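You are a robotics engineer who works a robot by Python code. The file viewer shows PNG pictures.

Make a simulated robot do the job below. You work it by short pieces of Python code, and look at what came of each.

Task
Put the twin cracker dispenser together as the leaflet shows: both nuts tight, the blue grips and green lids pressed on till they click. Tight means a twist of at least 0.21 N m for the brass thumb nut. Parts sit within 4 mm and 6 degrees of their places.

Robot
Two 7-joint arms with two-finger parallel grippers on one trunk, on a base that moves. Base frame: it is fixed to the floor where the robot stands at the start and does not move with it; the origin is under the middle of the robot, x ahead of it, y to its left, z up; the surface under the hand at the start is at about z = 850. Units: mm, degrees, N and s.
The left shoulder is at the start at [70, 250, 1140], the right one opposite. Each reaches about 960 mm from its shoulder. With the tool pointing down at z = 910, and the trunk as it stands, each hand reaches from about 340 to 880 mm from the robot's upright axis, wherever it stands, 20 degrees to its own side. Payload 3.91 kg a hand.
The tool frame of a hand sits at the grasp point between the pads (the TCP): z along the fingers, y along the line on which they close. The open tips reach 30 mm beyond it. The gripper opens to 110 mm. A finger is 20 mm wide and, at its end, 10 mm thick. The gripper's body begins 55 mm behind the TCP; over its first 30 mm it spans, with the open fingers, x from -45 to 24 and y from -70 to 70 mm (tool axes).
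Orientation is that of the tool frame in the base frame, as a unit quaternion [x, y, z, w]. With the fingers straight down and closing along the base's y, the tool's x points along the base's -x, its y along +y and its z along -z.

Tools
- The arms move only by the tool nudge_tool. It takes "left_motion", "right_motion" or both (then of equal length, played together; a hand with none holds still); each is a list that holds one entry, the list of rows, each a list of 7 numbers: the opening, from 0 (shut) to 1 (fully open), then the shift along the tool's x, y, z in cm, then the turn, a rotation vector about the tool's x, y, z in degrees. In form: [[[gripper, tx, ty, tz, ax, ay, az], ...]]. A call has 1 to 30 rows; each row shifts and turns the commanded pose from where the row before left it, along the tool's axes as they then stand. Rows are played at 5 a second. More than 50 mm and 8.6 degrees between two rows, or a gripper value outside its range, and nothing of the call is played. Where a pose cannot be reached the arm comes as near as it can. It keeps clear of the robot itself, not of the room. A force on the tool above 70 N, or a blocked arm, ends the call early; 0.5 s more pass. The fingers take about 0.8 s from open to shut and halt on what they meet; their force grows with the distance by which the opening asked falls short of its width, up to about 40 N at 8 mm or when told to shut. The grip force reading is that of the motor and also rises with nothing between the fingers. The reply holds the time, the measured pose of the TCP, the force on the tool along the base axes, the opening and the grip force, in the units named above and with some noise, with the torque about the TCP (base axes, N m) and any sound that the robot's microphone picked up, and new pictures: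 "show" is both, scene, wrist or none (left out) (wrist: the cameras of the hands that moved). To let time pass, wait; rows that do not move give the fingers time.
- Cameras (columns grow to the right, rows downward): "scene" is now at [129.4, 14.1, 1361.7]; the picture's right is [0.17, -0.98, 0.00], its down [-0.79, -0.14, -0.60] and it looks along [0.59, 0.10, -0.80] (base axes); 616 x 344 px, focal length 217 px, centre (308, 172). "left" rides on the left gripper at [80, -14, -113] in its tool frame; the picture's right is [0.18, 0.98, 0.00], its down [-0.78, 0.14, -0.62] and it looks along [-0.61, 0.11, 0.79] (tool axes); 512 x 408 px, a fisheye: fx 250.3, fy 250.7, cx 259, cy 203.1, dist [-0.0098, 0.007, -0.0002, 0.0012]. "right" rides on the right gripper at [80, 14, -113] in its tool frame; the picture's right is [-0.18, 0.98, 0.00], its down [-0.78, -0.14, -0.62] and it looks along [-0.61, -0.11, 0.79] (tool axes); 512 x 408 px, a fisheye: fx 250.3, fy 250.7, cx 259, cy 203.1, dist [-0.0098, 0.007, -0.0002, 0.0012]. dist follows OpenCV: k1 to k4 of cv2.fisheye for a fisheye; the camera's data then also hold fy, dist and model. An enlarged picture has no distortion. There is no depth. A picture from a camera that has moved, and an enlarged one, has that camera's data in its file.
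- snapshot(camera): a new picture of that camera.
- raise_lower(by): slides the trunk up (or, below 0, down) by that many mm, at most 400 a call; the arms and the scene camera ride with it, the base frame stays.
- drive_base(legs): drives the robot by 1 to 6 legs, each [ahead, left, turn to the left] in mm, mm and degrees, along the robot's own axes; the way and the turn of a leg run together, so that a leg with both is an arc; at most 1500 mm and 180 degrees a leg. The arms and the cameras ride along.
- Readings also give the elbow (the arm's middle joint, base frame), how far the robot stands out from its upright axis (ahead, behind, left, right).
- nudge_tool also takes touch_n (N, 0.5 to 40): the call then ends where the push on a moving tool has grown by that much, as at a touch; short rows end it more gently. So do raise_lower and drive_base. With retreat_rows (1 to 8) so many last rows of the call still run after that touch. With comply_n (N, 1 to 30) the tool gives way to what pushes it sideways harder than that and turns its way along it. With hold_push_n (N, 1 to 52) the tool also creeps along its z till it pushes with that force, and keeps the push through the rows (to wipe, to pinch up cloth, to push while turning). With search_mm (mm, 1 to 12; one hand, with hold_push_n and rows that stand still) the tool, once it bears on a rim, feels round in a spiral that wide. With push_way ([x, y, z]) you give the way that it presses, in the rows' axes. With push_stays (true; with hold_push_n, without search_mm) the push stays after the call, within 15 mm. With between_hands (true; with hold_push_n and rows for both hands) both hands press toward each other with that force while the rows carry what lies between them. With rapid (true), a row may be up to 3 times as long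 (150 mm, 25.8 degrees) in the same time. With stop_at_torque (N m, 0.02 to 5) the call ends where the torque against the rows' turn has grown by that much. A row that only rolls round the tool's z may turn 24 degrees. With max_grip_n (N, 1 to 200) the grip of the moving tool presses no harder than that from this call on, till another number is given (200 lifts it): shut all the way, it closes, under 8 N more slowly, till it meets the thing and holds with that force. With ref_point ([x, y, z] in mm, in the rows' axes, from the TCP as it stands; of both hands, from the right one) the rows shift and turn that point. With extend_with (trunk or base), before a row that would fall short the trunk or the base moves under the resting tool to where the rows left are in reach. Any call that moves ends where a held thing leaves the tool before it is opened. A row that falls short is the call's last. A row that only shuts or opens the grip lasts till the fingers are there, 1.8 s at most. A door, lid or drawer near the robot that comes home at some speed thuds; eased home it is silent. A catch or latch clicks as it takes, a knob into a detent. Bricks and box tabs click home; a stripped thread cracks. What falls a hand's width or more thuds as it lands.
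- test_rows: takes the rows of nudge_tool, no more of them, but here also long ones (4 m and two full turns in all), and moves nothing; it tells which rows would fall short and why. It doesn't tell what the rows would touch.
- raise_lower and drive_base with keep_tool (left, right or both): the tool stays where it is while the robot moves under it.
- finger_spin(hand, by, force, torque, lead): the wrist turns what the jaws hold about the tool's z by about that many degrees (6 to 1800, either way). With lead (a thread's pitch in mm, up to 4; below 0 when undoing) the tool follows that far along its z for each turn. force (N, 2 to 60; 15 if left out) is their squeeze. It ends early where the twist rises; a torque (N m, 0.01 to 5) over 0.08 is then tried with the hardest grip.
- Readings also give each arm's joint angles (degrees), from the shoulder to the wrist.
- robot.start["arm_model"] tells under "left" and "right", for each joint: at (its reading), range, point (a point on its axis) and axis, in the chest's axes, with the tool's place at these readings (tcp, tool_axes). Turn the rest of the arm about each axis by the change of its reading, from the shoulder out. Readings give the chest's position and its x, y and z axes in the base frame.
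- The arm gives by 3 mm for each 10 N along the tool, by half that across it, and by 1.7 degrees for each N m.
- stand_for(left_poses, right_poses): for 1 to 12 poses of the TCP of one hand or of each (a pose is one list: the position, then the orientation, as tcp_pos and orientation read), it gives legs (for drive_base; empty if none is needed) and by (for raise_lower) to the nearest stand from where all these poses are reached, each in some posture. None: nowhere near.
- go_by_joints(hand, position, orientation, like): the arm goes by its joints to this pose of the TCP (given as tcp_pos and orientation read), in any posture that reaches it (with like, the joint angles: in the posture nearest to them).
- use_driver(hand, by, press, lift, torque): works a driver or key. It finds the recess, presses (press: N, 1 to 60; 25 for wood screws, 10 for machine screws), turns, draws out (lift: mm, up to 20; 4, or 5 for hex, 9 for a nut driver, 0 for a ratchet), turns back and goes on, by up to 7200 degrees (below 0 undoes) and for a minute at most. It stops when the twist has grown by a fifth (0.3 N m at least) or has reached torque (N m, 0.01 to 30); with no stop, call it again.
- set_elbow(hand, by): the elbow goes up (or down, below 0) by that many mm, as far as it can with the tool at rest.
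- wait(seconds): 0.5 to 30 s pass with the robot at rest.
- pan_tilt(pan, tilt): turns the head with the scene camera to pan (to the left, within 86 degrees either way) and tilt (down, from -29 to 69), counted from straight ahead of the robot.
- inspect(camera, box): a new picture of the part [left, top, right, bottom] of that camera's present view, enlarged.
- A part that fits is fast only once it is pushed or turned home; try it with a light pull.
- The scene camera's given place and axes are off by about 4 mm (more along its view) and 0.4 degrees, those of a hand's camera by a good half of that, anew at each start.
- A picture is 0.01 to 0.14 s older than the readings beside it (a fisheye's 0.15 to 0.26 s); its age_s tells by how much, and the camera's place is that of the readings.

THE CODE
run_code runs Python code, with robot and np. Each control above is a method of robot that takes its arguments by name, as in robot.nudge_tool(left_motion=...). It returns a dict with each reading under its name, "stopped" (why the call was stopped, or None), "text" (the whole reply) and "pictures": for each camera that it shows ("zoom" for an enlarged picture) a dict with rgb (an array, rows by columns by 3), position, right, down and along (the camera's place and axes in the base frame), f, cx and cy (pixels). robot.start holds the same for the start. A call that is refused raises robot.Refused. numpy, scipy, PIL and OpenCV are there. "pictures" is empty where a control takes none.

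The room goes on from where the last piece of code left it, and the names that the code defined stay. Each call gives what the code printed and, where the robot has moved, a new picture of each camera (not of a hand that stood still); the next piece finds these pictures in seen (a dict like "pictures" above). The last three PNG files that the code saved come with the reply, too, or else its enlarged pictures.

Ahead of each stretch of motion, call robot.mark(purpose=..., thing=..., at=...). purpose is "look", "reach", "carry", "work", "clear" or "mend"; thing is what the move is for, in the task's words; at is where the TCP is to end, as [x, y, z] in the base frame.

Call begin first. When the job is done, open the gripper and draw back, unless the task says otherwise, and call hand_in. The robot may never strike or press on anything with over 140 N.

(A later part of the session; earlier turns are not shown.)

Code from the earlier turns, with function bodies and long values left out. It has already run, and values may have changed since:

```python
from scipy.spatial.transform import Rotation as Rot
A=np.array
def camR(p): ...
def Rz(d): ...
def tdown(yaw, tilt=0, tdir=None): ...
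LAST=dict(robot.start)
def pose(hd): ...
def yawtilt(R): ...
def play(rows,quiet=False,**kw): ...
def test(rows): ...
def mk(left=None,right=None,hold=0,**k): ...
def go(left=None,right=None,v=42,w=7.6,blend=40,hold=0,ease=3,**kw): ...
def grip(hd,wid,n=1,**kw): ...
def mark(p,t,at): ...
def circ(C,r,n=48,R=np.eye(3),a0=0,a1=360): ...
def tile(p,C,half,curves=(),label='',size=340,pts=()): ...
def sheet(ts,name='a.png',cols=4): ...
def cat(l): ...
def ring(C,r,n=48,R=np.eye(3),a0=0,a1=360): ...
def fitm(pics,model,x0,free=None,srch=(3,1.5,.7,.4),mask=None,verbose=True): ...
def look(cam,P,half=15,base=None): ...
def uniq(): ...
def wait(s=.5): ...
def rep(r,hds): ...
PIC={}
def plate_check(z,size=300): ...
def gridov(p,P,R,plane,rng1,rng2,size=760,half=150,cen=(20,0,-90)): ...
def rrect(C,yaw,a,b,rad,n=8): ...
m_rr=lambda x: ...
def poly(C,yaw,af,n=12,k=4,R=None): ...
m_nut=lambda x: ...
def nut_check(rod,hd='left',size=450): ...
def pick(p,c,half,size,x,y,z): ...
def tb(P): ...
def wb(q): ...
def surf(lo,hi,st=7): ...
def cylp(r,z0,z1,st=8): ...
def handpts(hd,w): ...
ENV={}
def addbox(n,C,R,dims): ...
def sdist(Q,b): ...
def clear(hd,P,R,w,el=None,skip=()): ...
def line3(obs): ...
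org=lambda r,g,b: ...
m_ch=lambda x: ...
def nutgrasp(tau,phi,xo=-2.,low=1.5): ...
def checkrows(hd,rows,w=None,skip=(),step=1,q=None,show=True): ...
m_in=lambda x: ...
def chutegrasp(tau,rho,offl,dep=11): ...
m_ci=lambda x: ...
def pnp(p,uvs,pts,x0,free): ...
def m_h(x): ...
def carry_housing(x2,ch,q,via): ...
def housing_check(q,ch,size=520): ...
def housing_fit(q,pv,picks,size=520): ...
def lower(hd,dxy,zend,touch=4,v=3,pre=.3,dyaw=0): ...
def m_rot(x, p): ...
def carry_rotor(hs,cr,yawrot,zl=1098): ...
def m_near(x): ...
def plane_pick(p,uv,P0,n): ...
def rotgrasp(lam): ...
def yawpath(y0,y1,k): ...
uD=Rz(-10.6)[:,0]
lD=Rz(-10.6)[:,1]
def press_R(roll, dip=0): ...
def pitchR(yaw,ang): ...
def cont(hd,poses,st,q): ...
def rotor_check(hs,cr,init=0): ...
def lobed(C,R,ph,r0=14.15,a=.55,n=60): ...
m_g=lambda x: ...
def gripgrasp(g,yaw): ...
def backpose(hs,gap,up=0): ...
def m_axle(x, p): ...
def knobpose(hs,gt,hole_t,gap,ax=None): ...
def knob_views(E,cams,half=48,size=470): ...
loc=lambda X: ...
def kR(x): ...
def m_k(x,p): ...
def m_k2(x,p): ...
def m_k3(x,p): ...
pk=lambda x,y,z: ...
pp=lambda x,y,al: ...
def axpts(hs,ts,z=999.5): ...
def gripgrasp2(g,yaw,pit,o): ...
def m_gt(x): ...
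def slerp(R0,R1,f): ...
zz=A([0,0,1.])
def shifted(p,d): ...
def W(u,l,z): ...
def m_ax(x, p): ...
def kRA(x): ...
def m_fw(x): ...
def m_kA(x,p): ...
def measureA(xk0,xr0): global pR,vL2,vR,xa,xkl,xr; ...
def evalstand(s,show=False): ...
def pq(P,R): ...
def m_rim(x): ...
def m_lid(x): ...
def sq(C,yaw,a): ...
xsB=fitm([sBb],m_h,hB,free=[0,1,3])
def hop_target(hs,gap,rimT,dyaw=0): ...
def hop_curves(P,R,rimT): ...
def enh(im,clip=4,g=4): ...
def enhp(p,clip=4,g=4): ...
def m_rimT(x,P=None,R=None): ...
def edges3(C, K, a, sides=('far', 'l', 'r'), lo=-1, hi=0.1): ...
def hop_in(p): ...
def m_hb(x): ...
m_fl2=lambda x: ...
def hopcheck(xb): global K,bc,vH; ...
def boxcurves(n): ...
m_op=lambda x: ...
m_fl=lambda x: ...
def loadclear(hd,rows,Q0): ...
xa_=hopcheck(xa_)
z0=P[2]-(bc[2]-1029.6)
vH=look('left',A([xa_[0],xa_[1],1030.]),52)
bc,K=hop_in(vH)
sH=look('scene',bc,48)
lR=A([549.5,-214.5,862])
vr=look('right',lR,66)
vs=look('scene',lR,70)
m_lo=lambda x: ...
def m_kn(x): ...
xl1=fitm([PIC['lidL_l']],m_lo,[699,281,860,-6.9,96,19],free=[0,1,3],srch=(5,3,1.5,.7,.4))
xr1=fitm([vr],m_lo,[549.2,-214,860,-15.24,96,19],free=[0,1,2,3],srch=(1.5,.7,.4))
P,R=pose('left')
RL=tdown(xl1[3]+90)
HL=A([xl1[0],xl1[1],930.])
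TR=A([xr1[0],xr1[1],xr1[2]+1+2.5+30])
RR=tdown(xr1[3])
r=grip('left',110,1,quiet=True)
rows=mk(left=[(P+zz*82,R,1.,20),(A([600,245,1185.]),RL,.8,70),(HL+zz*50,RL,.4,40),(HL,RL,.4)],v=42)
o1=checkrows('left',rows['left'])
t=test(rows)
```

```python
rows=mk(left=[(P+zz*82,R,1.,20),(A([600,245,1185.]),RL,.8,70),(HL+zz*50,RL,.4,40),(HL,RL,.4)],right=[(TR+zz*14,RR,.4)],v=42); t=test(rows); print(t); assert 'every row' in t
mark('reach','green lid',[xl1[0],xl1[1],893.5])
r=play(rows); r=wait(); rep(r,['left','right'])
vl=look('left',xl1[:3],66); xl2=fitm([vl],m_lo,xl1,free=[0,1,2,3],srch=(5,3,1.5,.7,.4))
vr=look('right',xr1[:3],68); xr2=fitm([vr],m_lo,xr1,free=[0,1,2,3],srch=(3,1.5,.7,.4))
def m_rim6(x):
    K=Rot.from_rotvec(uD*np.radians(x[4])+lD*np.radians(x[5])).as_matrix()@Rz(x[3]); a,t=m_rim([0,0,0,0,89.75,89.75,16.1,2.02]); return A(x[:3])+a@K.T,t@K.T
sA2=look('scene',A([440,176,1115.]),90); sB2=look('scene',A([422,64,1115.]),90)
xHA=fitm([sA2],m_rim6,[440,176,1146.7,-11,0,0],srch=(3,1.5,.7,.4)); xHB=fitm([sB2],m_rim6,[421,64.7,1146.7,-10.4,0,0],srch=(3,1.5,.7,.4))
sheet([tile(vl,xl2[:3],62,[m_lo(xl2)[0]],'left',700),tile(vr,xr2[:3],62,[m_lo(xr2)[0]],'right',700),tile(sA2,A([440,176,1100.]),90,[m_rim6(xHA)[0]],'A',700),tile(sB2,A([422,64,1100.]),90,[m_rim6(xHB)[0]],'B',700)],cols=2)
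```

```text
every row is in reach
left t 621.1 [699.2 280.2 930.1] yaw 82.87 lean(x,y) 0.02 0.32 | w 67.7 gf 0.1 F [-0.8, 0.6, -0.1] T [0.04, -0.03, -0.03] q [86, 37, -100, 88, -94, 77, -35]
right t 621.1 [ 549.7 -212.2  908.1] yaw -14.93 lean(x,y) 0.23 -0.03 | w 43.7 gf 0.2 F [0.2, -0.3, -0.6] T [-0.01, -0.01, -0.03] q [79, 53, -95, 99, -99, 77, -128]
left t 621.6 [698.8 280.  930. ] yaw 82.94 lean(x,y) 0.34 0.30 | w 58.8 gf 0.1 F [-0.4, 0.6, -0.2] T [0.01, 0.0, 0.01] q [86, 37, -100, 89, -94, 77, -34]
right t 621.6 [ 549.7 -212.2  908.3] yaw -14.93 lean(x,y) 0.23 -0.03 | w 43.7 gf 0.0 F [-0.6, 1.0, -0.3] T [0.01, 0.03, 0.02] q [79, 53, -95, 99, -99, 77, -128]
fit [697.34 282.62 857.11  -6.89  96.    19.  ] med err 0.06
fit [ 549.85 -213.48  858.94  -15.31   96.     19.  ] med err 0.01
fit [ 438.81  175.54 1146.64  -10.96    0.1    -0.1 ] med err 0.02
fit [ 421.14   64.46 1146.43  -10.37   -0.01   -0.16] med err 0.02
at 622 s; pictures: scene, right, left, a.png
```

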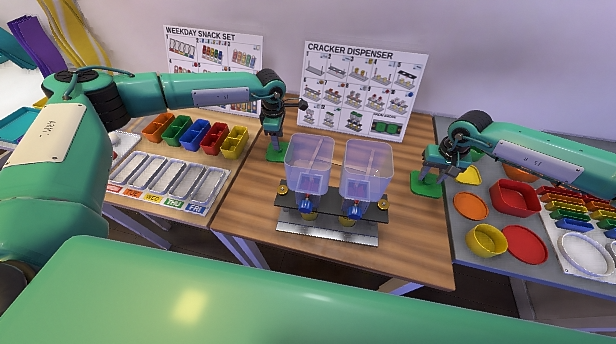

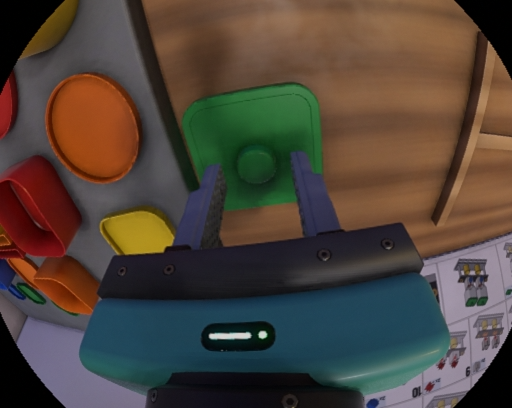

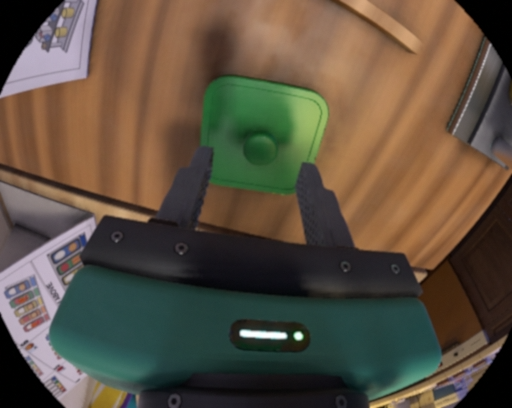

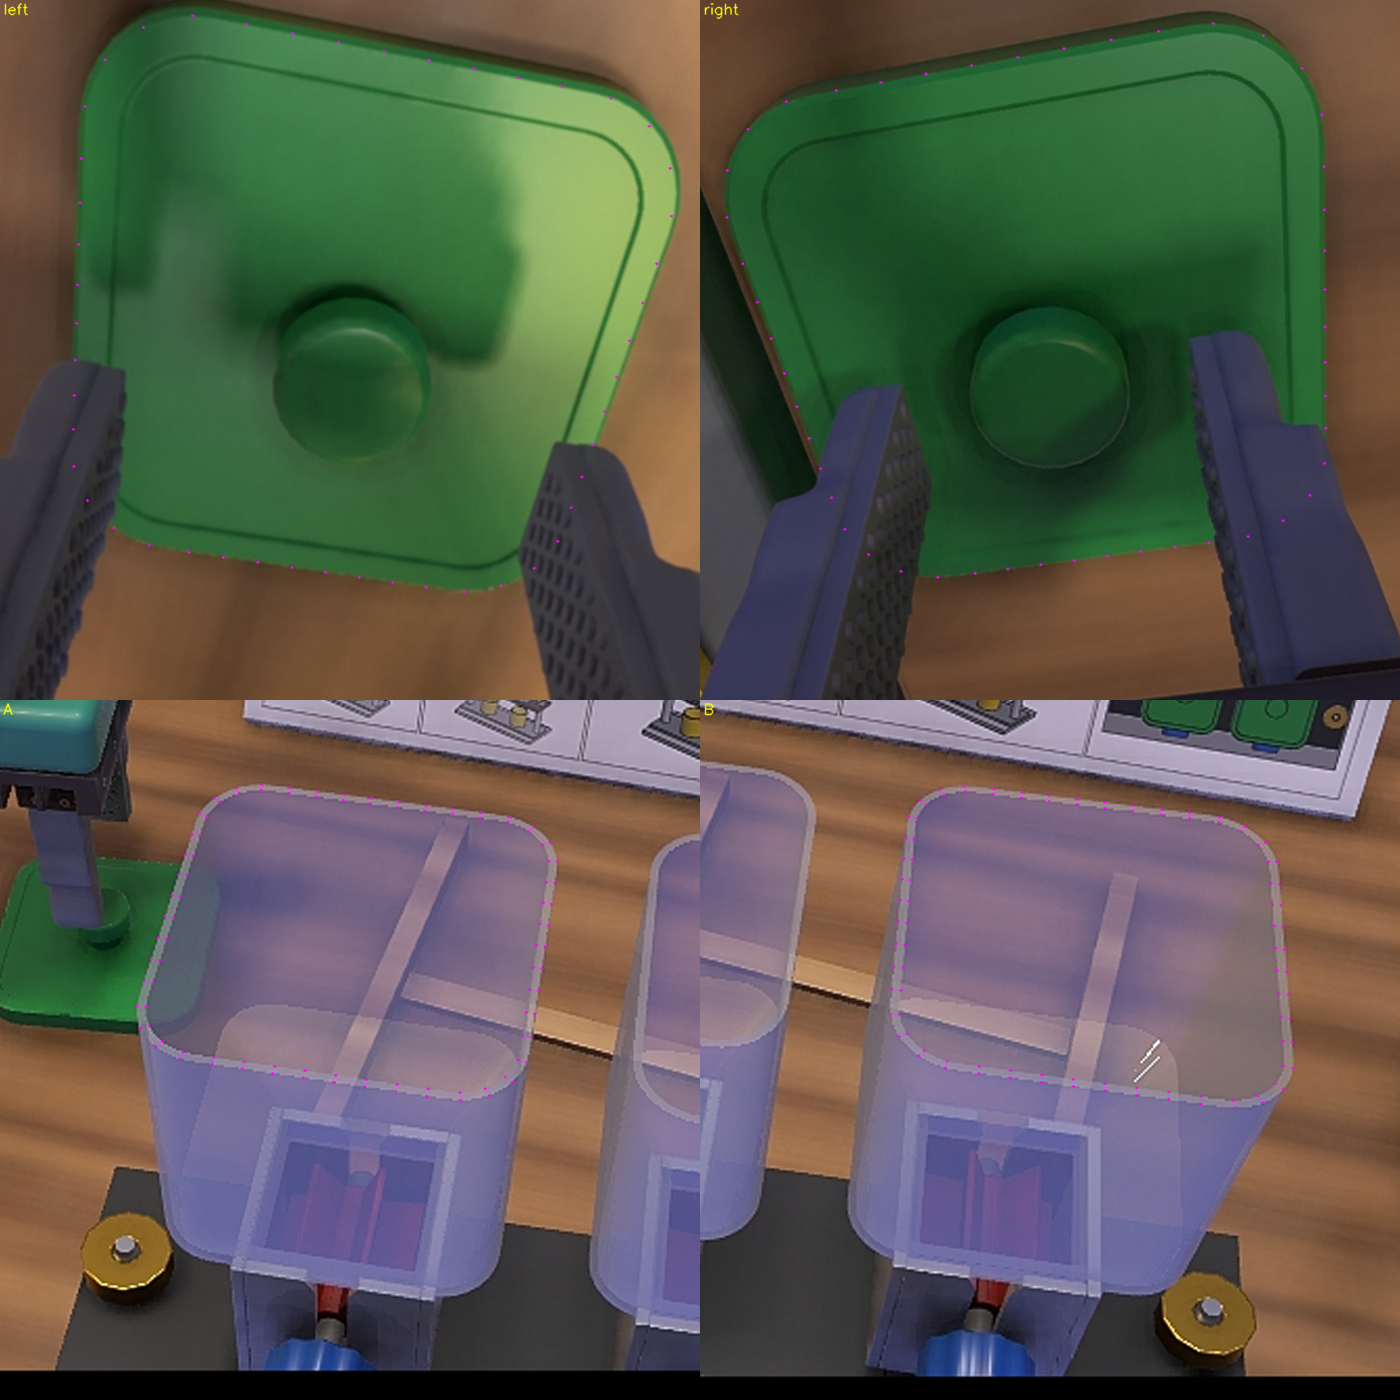

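```python
m_gr=lambda x:rrect(x[:3],x[3],x[4],x[4],x[5])
xgr=fitm([vr],m_gr,[xr2[0],xr2[1],xr2[2]+1,xr2[3],84,13],free=[0,1,4,5],srch=(1.5,.7,.4))
xl3=fitm([vl],m_lo,[697.2,281.7,859.5,-6.89,96,19],free=[0,1,2,3],srch=(1,.6,.4))
xgl=fitm([vl],m_gr,[xl3[0],xl3[1],xl3[2]+1,xl3[3],xgr[4],xgr[5]],free=[0,1,2],srch=(1.5,.7,.4))
TL=A([xl3[0],xl3[1],893.]); TR=A([xr2[0],xr2[1],892.7]); RL=tdown(xl3[3]+90); RR=tdown(xr2[3])
r=go(left=[(A([TL[0],TL[1],915.]),RL,.4,6),(TL+zz*4,RL,.4)],right=[(TR+zz*4,RR,.4)],v=11,ease=2,quiet=True,max_grip_n=200)
r=go(left=[(TL,RL,.38)],right=[(TR,RR,.38)],v=2.5,ease=1,quiet=True,touch_n=3); r=wait(); rep(r,['left','right'])
vl=look('left',xl3[:3],70); xl4=fitm([vl],m_lo,xl3,free=[0,1,2,3],srch=(1.5,.7,.4)); vr=look('right',xr2[:3],70); xr4=fitm([vr],m_lo,xr2,free=[0,1,2,3],srch=(1.5,.7,.4))
for hd,x in(('left',xl4),('right',xr4)): P,R=pose(hd); print(hd,R.T@(x[:3]-P))
sheet([tile(vl,xl4[:3],62,[m_lo(xl4)[0]],'left',700),tile(vr,xr4[:3],62,[m_lo(xr4)[0]],'right',700)])
```

```text
fit [ 549.96 -213.51  859.94  -15.31   84.12   13.11] med err 0.01
fit [697.34 282.6  857.18  -6.87  96.    19.  ] med err 0.06
fit [697.63 282.36 858.3   -6.87  84.12  13.11] med err 0.02
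left t 625.1 [698.1 282.8 893.2] yaw 83.27 lean(x,y) -0.09 -0.08 | w 41.7 gf 0.1 F [0.0, 0.9, -0.6] T [-0.02, 0.04, -0.03] q [83, 37, -102, 87, -95, 74, -35]
right t 625.1 [ 551.  -213.5  891.6] yaw -15.51 lean(x,y) -0.05 -0.34 | w 41.5 gf 0.1 F [-0.4, 0.5, 0.3] T [0.02, 0.0, -0.01] q [77, 52, -96, 97, -100, 76, -128]
fit [696.34 282.41 859.21  -6.98  96.    19.  ] med err 0.06
fit [ 549.41 -213.25  857.99  -15.34   96.     19.  ] med err 0.01
left [ 0.54  1.65 34.  ]
right [ 1.63  0.01 33.61]
at 625 s; pictures: scene, right, left, a.png
```

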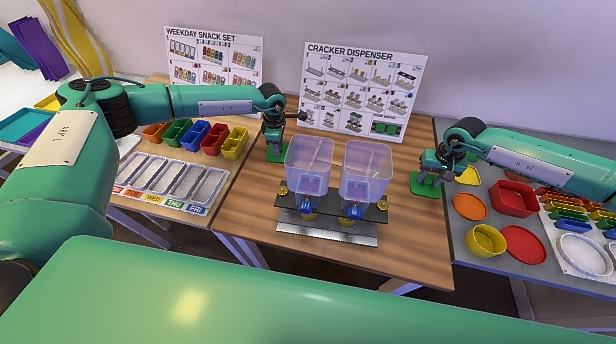

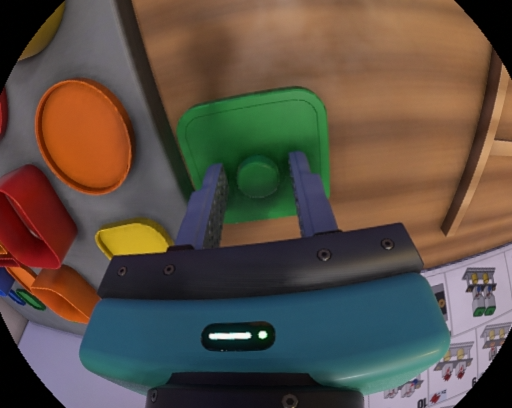

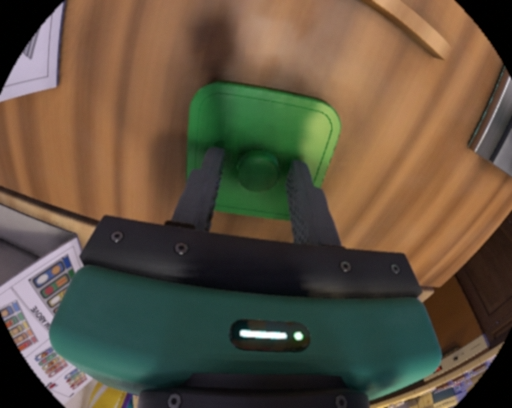

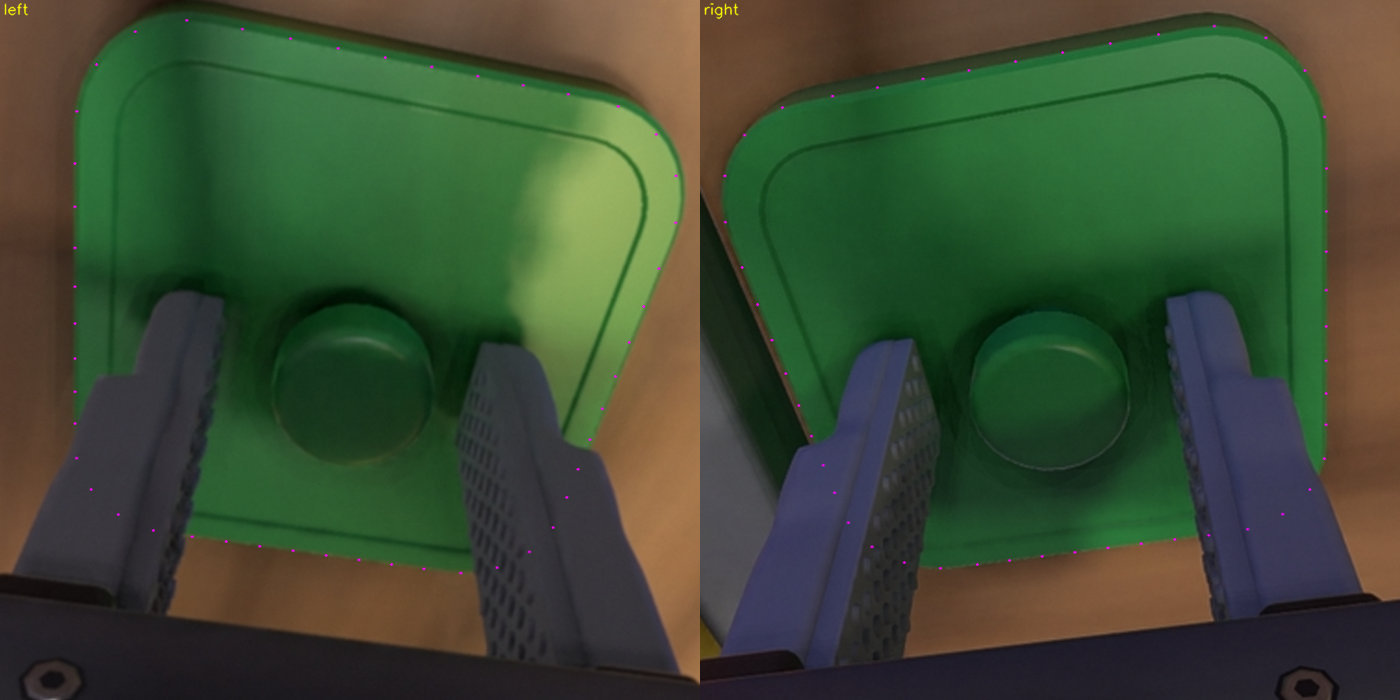

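```python
r=play({'left':[[0,0,0,0,0,0,0]],'right':[[0,0,0,0,0,0,0]]},quiet=True); r=wait(); rep(r,['left','right'])
def m_lid6(x,occl=True):
    K=Rot.from_rotvec(np.radians([x[4],x[5],0])).as_matrix()@Rz(x[3]); a,t=cat([rrect([0,0,0],0,96,96,19),rrect([0,0,1],0,84.12,84.12,13.11)])
    return A(x[:3])+a@K.T,t@K.T
def lidmask(hd):
    P,R=pose(hd)
    def f(p,pts):
        q=(pts-P)@R; return ~((q[:,0]<2)&(np.abs(q[:,1])>8))
    return f
LIDC={}; ts=[]
for hd,x in(('left',xl4),('right',xr4)):
    v=look(hd,x[:3],72); y=fitm([v],m_lid6,np.r_[x[:4],0,0],free=[0,1,2,3],srch=(2,1,.6,.4),mask=lidmask(hd)); y6=fitm([v],m_lid6,y,srch=(.6,.4),mask=lidmask(hd))
    P,R=pose(hd); print(hd,'lid in tool',R.T@(y[:3]-P)); C0=camR(v); LIDC[hd]=(C0.T@(y[:3]-v['position']),C0.T@Rz(y[3]),R.T@(y[:3]-P),R.T@Rz(y[3])); ts.append(tile(v,y[:3],64,[m_lid6(y)[0]],hd,700))
sheet(ts)
def lid_target(hd,xH,gap):
    c,K,ct,Kt=LIDC[hd]; R=Rz(xH[3])@Kt.T; return A([xH[0],xH[1],1146.5+gap+8])-R@ct,R
TLB,RLB=lid_target('right',xHB,11); print(TLB,yawtilt(RLB))
for n in('lidR','lidRk'): ENV.pop(n,None)
P,R=pose('right')
rows=mk(right=[(P+zz*50,R,0,35),(A([470,-110,1215.]),RLB,0,70),(TLB+zz*15,RLB,0,20),(TLB,RLB,0)],v=40); t=test(rows); print(t,len(rows['right']))
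print(loadclear('right',rows['right'],surf([-48,-48,32],[48,48,42],6))); o=checkrows('right',rows['right'],w=26)
```

```text
left t 626.2 [698.  283.  893.4] yaw 83.27 lean(x,y) -0.09 -0.08 | w 23.7 gf 40.5 F [-0.3, 0.2, 0.6] T [-0.01, -0.06, -0.02] q [83, 37, -102, 86, -95, 74, -35]
right t 626.2 [ 550.8 -214.   891.7] yaw -15.52 lean(x,y) 0.33 -0.16 | w 23.5 gf 40.1 F [0.7, 0.3, 0.2] T [0.0, 0.03, -0.01] q [77, 52, -95, 98, -100, 76, -128]
fit [696.92 281.67 860.49  -7.05   0.     0.  ] med err 0.03
fit [696.92 281.69 860.51  -7.02   0.22   0.02] med err 0.02
left lid in tool [ 1.39  0.88 32.92]
fit [ 548.43 -213.8   859.88  -15.19    0.      0.  ] med err 0.02
fit [ 548.44 -213.79  859.86  -15.21   -0.09    0.  ] med err 0.02
right lid in tool [ 2.53 -0.4  31.81]
[ 423.52   64.45 1197.32] yaw -10.69 lean(x,y) 0.34 -0.13
every row is in reach 16
[(130.6, 'dbase'), (132.0, 'dbase'), (131.2, 'disp'), (114.9, 'disp'), (99.1, 'disp'), (93.8, 'disp'), (103.7, 'disp'), (93.9, 'hopB'), (80.0, 'hopB'), (58.7, 'hopB'), (35.2, 'hopB'), (24.9, 'hopB'), (24.3, 'hopB'), (23.8, 'hopB'), (19.2, 'hopB'), (8.5, 'hopB')]
min clearance [(20.7, 15, ('finger', 'hopB'), 0.2), (22.5, 0, ('finger', 'table'), 0.2), (31.5, 14, ('finger', 'hopB'), 0.0), (36.1, 13, ('finger', 'hopB'), 0.0)] ik 0.2
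at 626 s; pictures: scene, right, left, a.png
```

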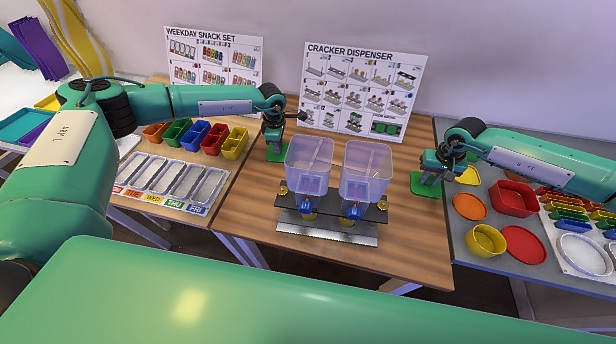

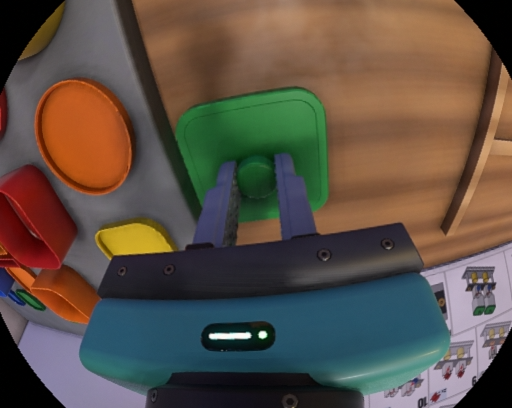

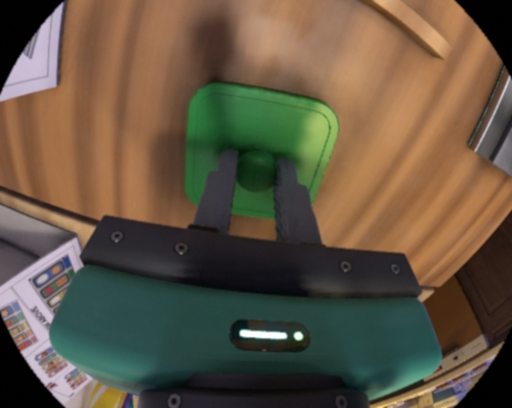

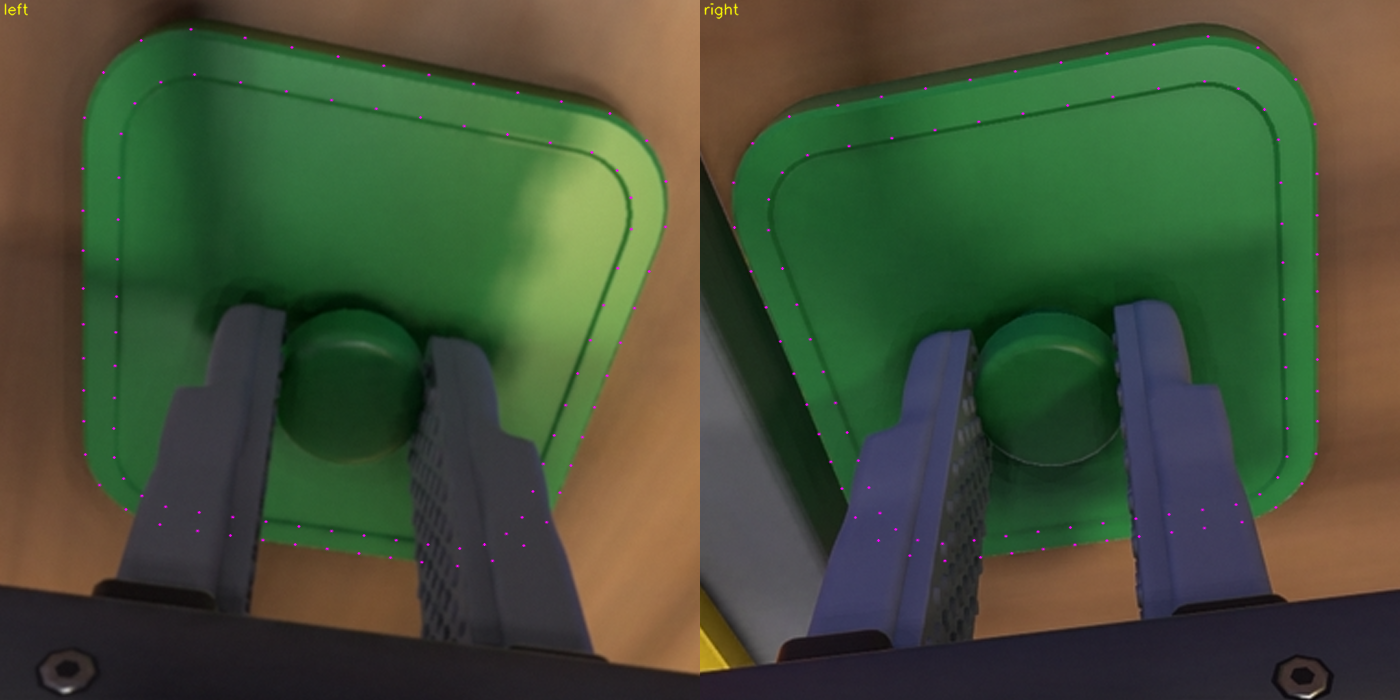

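```python
TLB,RLB=lid_target('right',xHB,13)
rows=mk(right=[(P+zz*50,R,0,35),(A([470,-110,1218.]),RLB,0,70),(TLB+zz*15,RLB,0,20),(TLB,RLB,0)],v=40); t=test(rows); print(t); assert 'every row' in t
mark('carry','green lid',TLB-zz*19)
r=play(rows); r=wait(); rep(r,['right'])
def lid_in(hd,p): Cn=camR(p); return p['position']+Cn@LIDC[hd][0],Cn@LIDC[hd][1]
C_=A([xHB[0],xHB[1],1155.]); vh=look('right',C_,76); sh=look('scene',C_,74)
c,K=lid_in('right',vh); yw=np.degrees(np.arctan2(K[1,0],K[0,0])); print(c,yw)
y=fitm([vh],m_lid6,np.r_[c,yw,0,0],srch=(2,1,.6,.4),mask=lidmask('right'))
ys=fitm([sh],m_lid6,y,free=[0,1,2,3],srch=(3,1.5,.7,.4))
sheet([tile(vh,C_,70,[m_lid6(y)[0],m_rim6(xHB)[0]],'right',850),tile(sh,C_,70,[m_lid6(ys)[0],m_rim6(xHB)[0]],'scene',850)])
```

```text
every row is in reach
right t 629.9 [ 422.7   63.9 1200.9] yaw -10.67 lean(x,y) -0.02 -0.23 | w 23.5 gf 40.3 F [-0.1, -0.4, -0.5] T [0.02, 0.0, 0.05] q [107, 28, -81, 120, -69, 97, -86]
right t 630.4 [ 423.2   64.3 1201.1] yaw -10.67 lean(x,y) -0.02 -0.23 | w 23.5 gf 40.0 F [0.2, -1.1, -0.6] T [0.01, 0.0, 0.01] q [107, 28, -81, 120, -69, 97, -86]
[ 421.77   64.46 1167.69] -10.45246853808995
fit [ 421.86   64.47 1167.64  -10.47   -0.24    0.2 ] med err 0.02
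fit [ 421.94   64.22 1168.7   -10.62   -0.24    0.2 ] med err 0.04
at 630 s; pictures: scene, right, a.png
```

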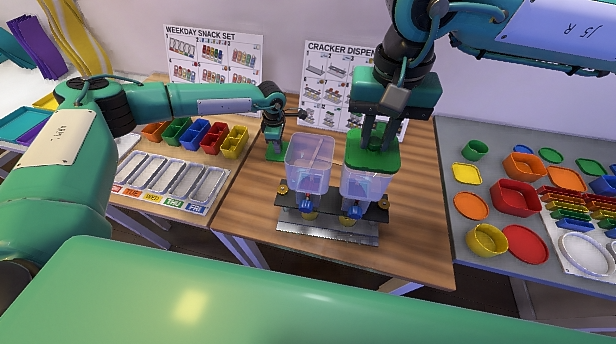

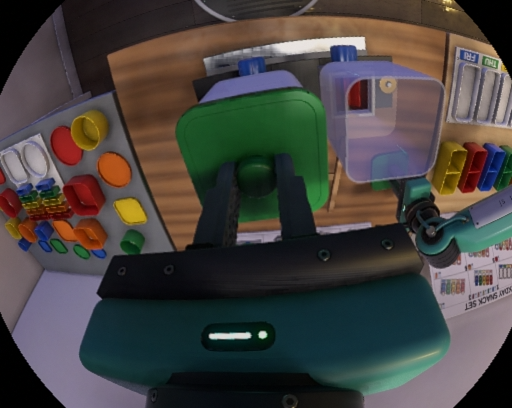

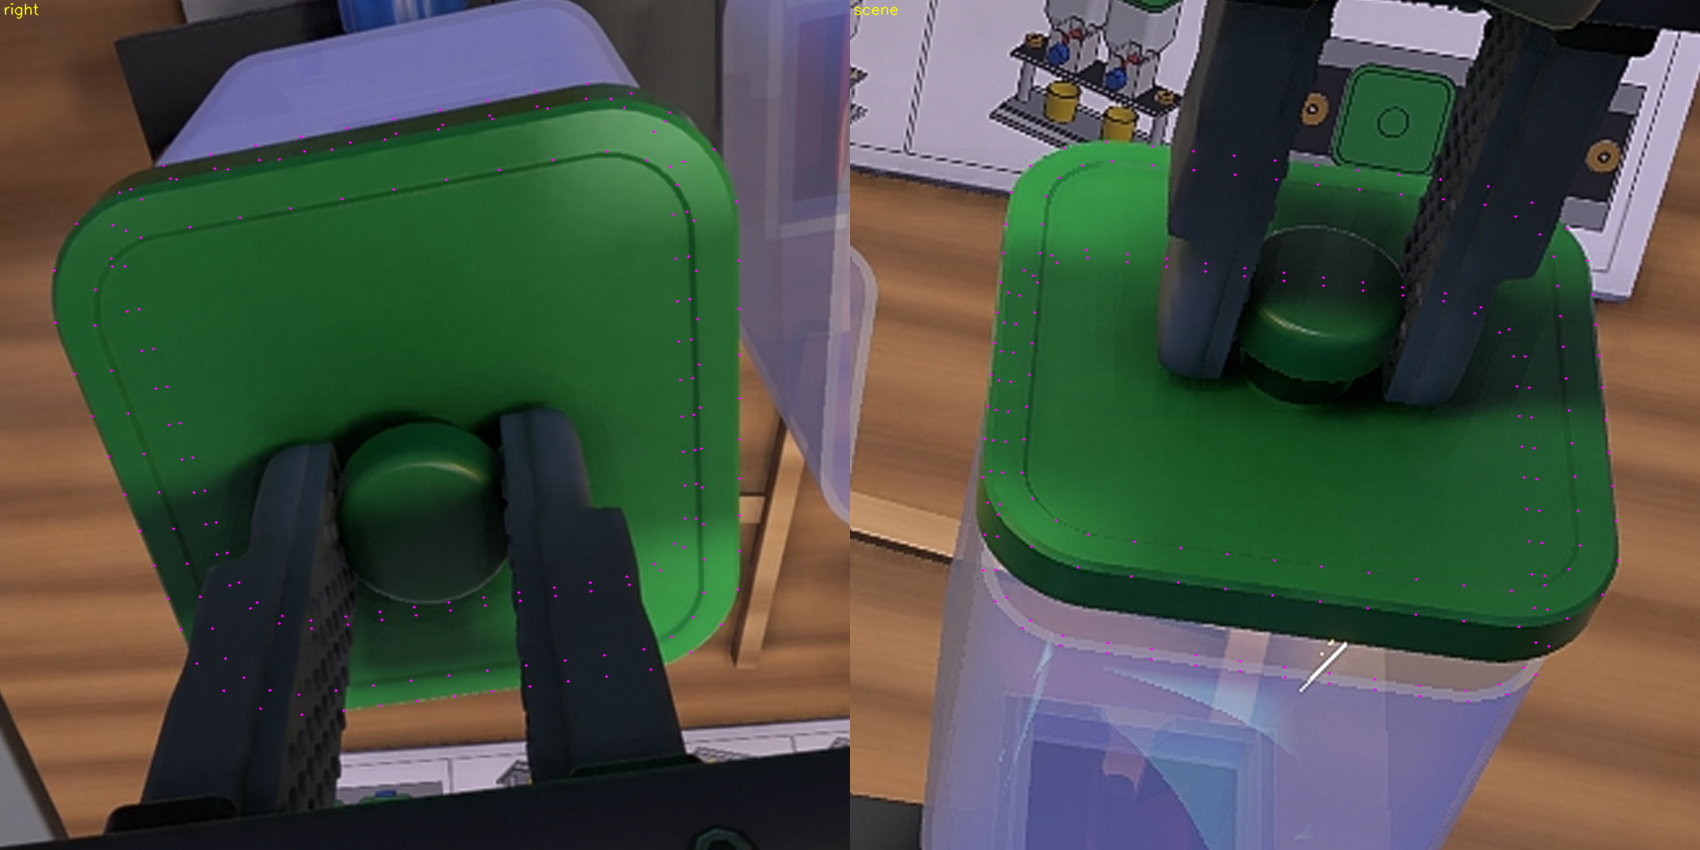

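```python
def frontmask(xH):
    def f(p,pts): return ((pts-xH[:3])@uD<-33)
    return f
def lidcheck(hd,xH,xN_,anch,y0=None,show=True):
    C_=A([xH[0],xH[1],1150.]); sh=look('scene',C_,74); vh=look(hd,C_,76)
    c,K=lid_in(hd,vh); yw=np.degrees(np.arctan2(K[1,0],K[0,0])); yw=(yw-xH[3]+45)%90-45+xH[3]
    y=fitm([vh],m_lid6,np.r_[c,yw,0,0],srch=(2,1,.6,.4),mask=lidmask(hd),verbose=False)
    ys=fitm([sh],m_lid6,y,free=[0,1,2,3],srch=(3,1.5,.7,.4),verbose=False)
    xs=fitm([sh],m_rim6,xH,free=[0,1],srch=(1.5,.7,.4),mask=frontmask(xH),verbose=False)
    print('scene: lid',ys[:4],'rim',xs[:4],'off',ys[:2]-xs[:2],' vs earlier rim',ys[:2]-xH[:2],'dyaw',round(ys[3]-xH[3],2))
    ts=[tile(sh,C_,70,[m_lid6(ys)[0],m_rim6(xs)[0]],'scene',750)]
    if anch:
        va=look(hd,xN_[:3],66); c2,K2=lid_in(hd,va); xa=fitm([va],m_rim6,xN_,free=[0,1,2,3],srch=(3,1.5,.7,.4),verbose=False)
        dy=xa[3]-xN_[3]; Hc=xa[:3]+Rz(dy)@(xH[:3]-xN_[:3]); print('hand: lid',c2,y[3:],'neighbour',xa[:4],'off',c2-Hc,'dyaw',round(y[3]-xH[3]-dy,2))
        ts.append(tile(va,xa[:3],62,[m_rim6(xa)[0]],hd,750))
    else: print('hand: lid',y); ts.append(tile(vh,C_,70,[m_lid6(y)[0]],hd,750))
    if show: sheet(ts)
    return ys,xs,y
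ys,xs,y=lidcheck('right',xHB,xHA,True)
```

```text
scene: lid [ 421.89   64.29 1168.75  -10.65] rim [ 421.12   64.57 1146.43  -10.37] off [ 0.77 -0.27]  vs earlier rim [ 0.75 -0.16] dyaw -0.29
hand: lid [ 421.77   64.46 1167.69] [-10.5   -0.34   0.23] neighbour [ 439.82  175.38 1144.31  -10.93] off [-0.45  0.18 23.6 ] dyaw -0.18
at 630 s; pictures: a.png
```

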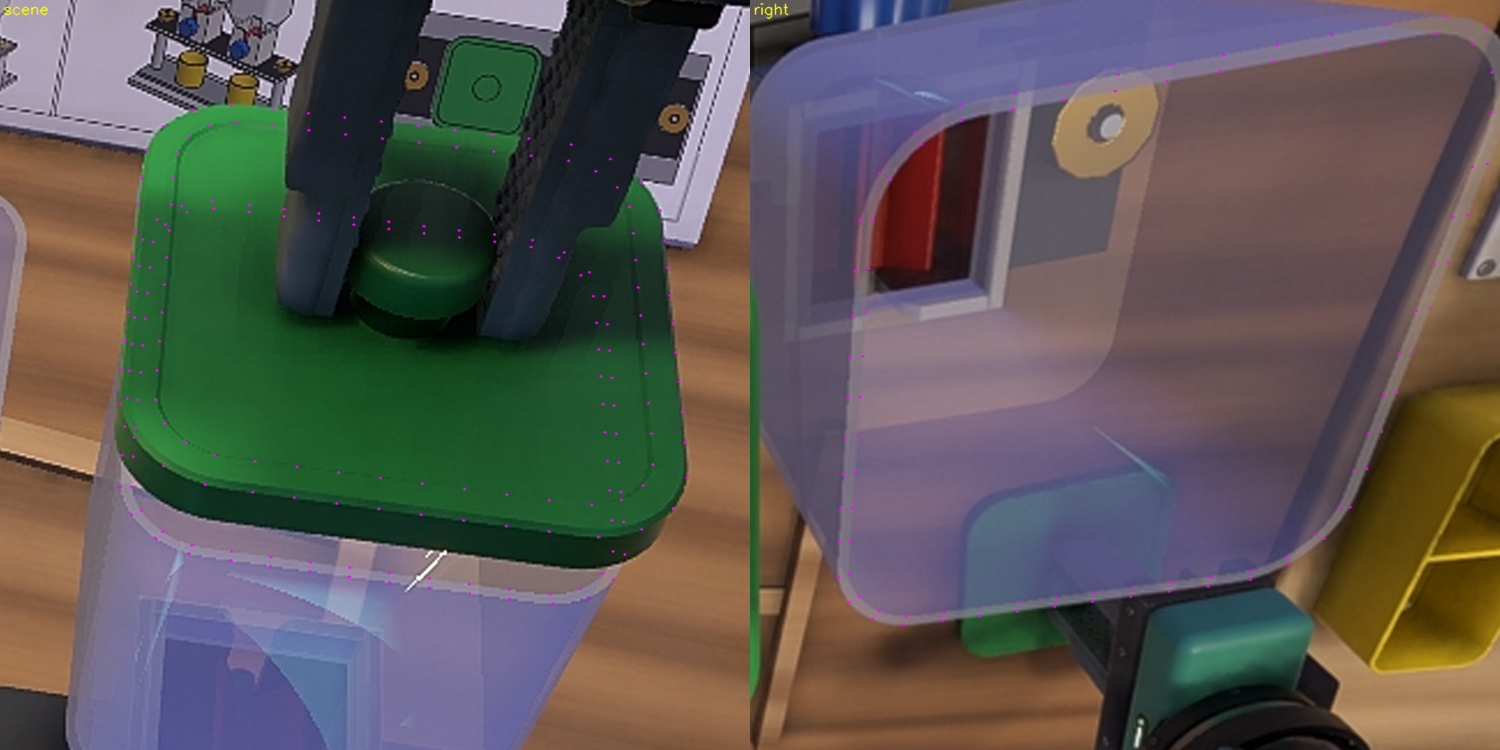

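```python
P,R=pose('right')
r=go(right=[(P+A([-.1,0,-11.8]),Rz(.2)@R,0)],v=5,ease=1,quiet=True); r=wait(); rep(r,['right'])
ys,xs,y=lidcheck('right',xHB,xHA,True)
```

```text
right t 632.6 [ 422.9   61.9 1187.6] yaw -10.67 lean(x,y) -0.02 -0.23 | w 23.5 gf 40.0 F [-0.1, 0.2, -0.1] T [0.01, 0.03, -0.01] q [106, 28, -82, 121, -70, 96, -85]
scene: lid [ 421.63   63.74 1156.    -10.61] rim [ 419.56   66.28 1146.43  -10.37] off [ 2.07 -2.54]  vs earlier rim [ 0.49 -0.72] dyaw -0.25
hand: lid [ 421.32   63.3  1155.15] [-10.5   -0.26   0.29] neighbour [ 439.5   175.02 1144.54  -10.99] off [-0.46 -0.65 10.82] dyaw -0.11
at 633 s; pictures: scene, right, a.png
```

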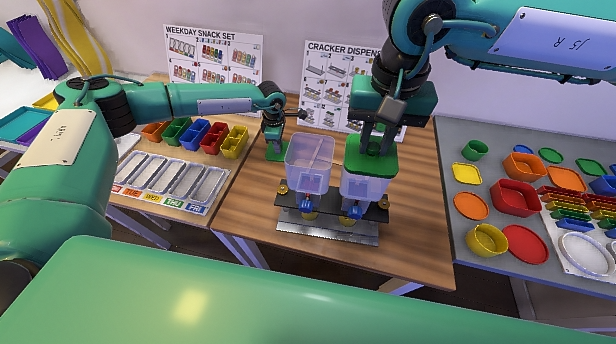

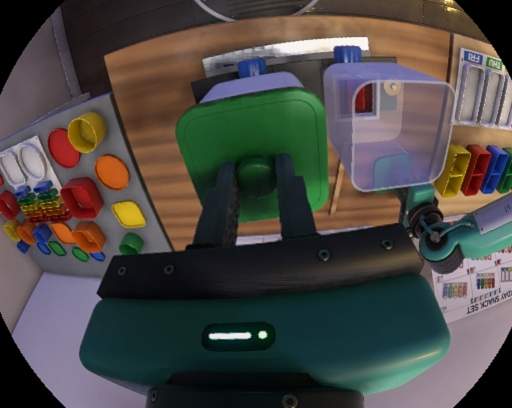

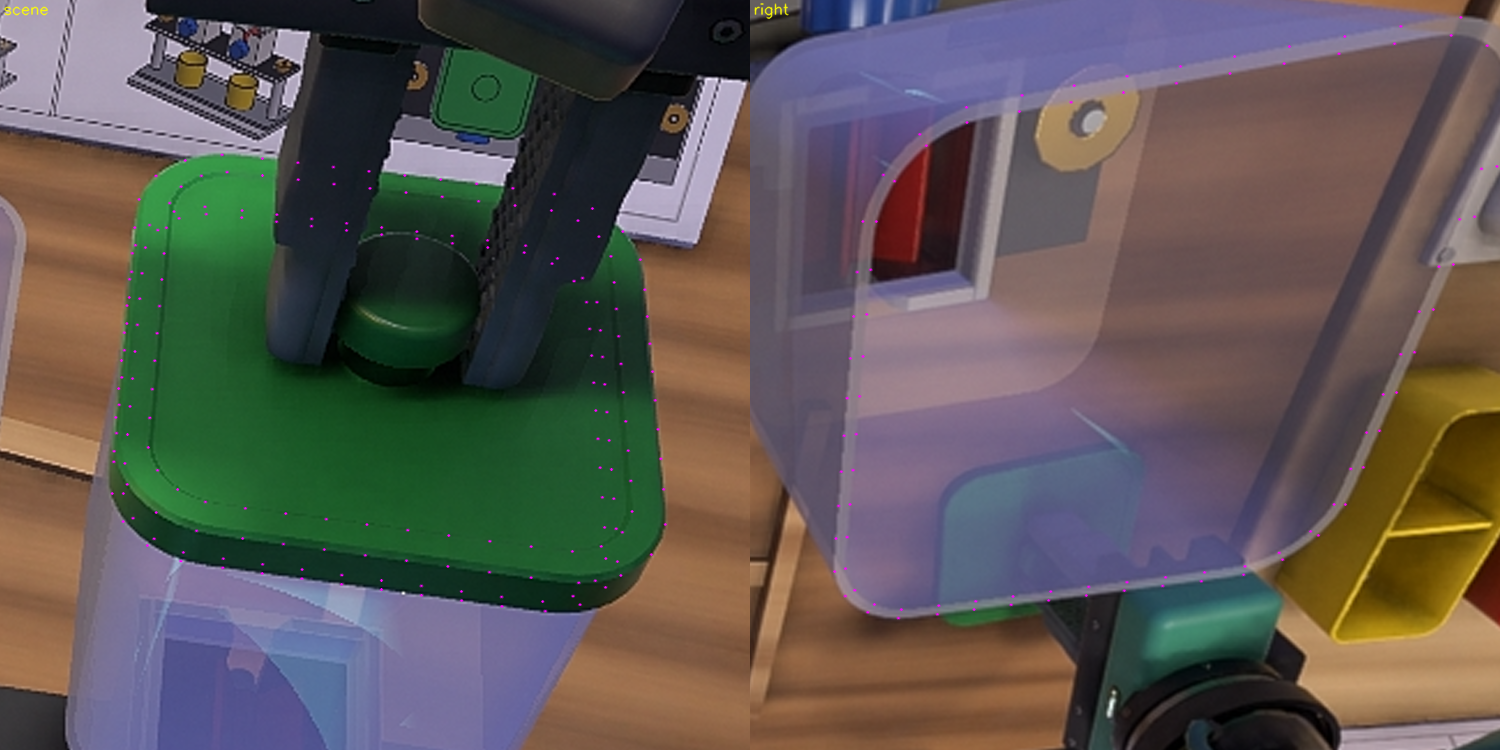

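```python
P,R=pose('right'); zB0=P[2]-2.2
mark('work','green lid',[P[0],P[1]+.7,zB0-7])
r=lower('right',[0,.7],zB0-10,touch=6,v=1.8,dyaw=.15); r=wait(); rep(r,['right']); print('depth',zB0-pose('right')[0][2])
ys,xs,y=lidcheck('right',xHB,xHA,True)
```

```text
right t 635.0 [ 422.5   64.3 1178.3] yaw -10.21 lean(x,y) 0.33 -0.14 | w 23.5 gf 40.2 F [-0.4, -0.3, -0.6] T [0.04, 0.0, 0.04] q [105, 29, -83, 122, -72, 95, -86]
  >> stopped in row 9 (right hand): the force on the tool changed by as much as was asked; the commanded pose now lies on the row's line, as far along as the tool got ['heard: snap', "stopped in row 9 (right hand): the force on the tool changed by as much as was asked; the commanded pose now lies on the row's line, as far along as the tool got"]
right t 635.5 [ 422.5   64.3 1178.3] yaw -10.21 lean(x,y) 0.33 -0.14 | w 23.5 gf 39.9 F [0.2, 0.0, -0.3] T [-0.01, 0.02, 0.01] q [105, 29, -83, 122, -72, 95, -86]
depth 7.099999999999909
scene: lid [ 422.59   64.66 1146.52  -10.07] rim [ 419.78   66.55 1146.43  -10.37] off [ 2.81 -1.9 ]  vs earlier rim [1.45 0.2 ] dyaw 0.29
hand: lid [ 423.37   65.01 1147.34] [-10.02  -0.2    0.15] neighbour [ 440.73  175.68 1146.18  -10.98] off [0.34 0.41 1.37] dyaw 0.36
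at 636 s; pictures: scene, right, a.png
```

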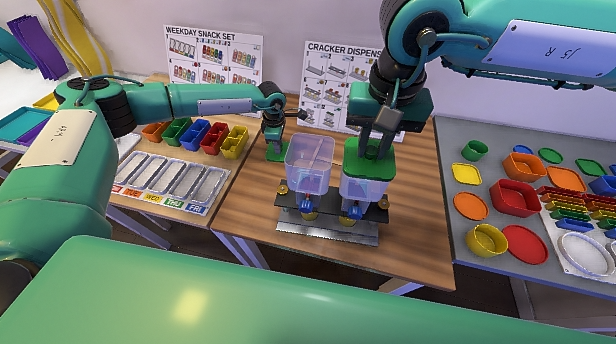

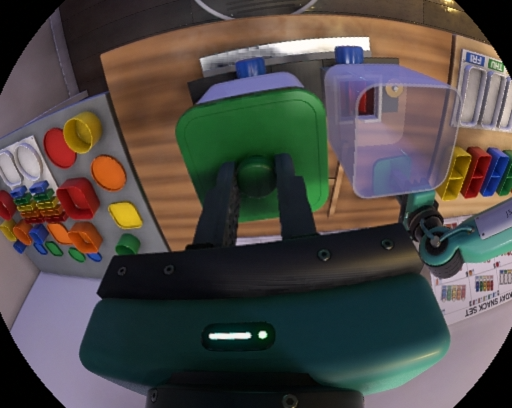

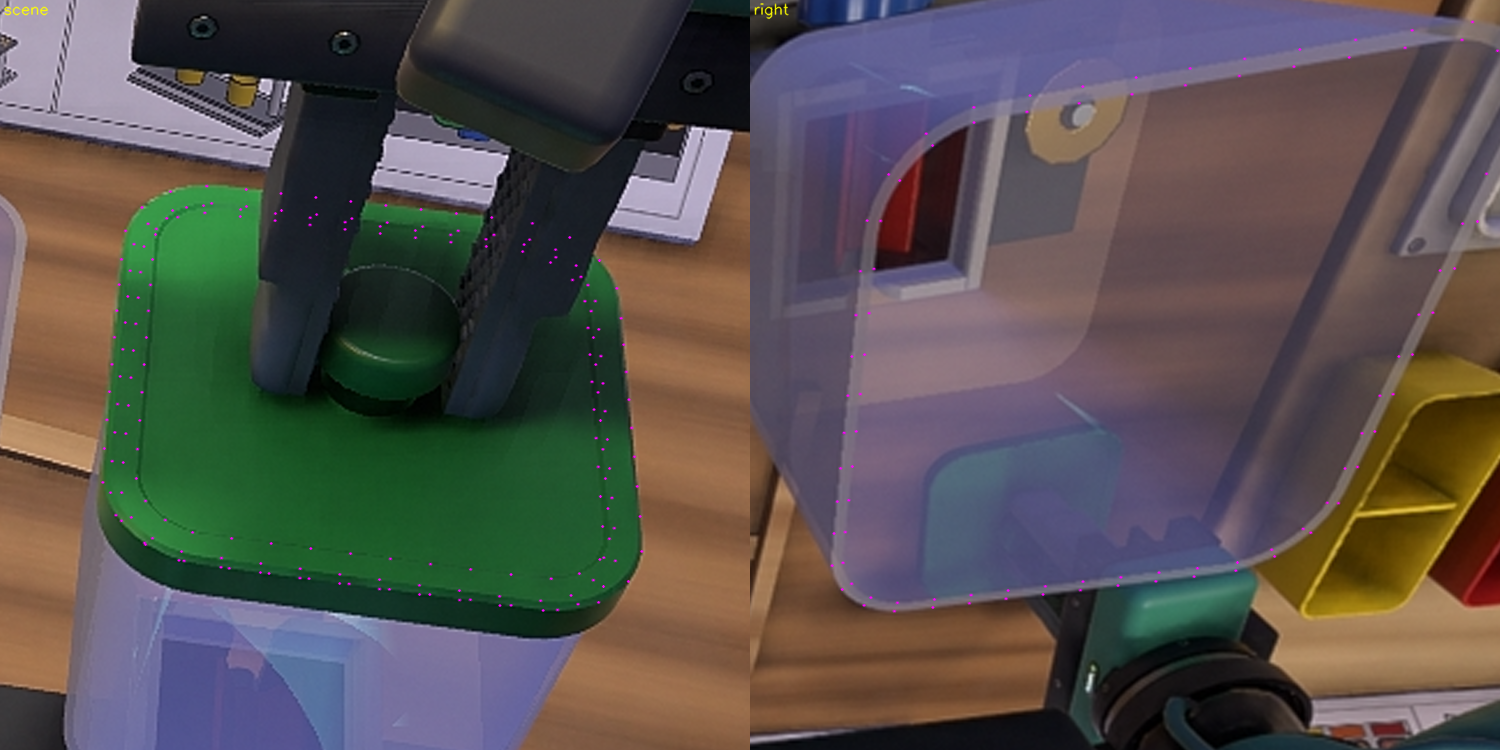

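```python
def footview(hs,label):
    C=A([hs[0],hs[1],1029.6])-uD*29; s=look('scene',C,40); return tile(enhp(s,2),C,36,[],label,640)
t0=footview(xsB,'pressed'); P,R=pose('right'); F0=LAST['right_mean force']
mark('work','green lid',P+zz*2.5)
r=go(right=[(P+zz*2.6,R,0)],v=1.5,ease=1,quiet=True,touch_n=5); r=wait(); rep(r,['right']); print(F0,LAST['right_mean force'])
sheet([t0,footview(xsB,'pulled')])
```

```text
right t 636.9 [ 421.5   64.5 1180.6] yaw -10.21 lean(x,y) 0.33 -0.14 | w 23.5 gf 40.6 F [-0.2, -0.6, -0.8] T [-0.02, 0.0, 0.02] q [106, 28, -83, 122, -71, 95, -85]
[-0.18, -0.09, -0.59] [-0.04, -0.33, -1.16]
at 637 s; pictures: scene, a.png
```

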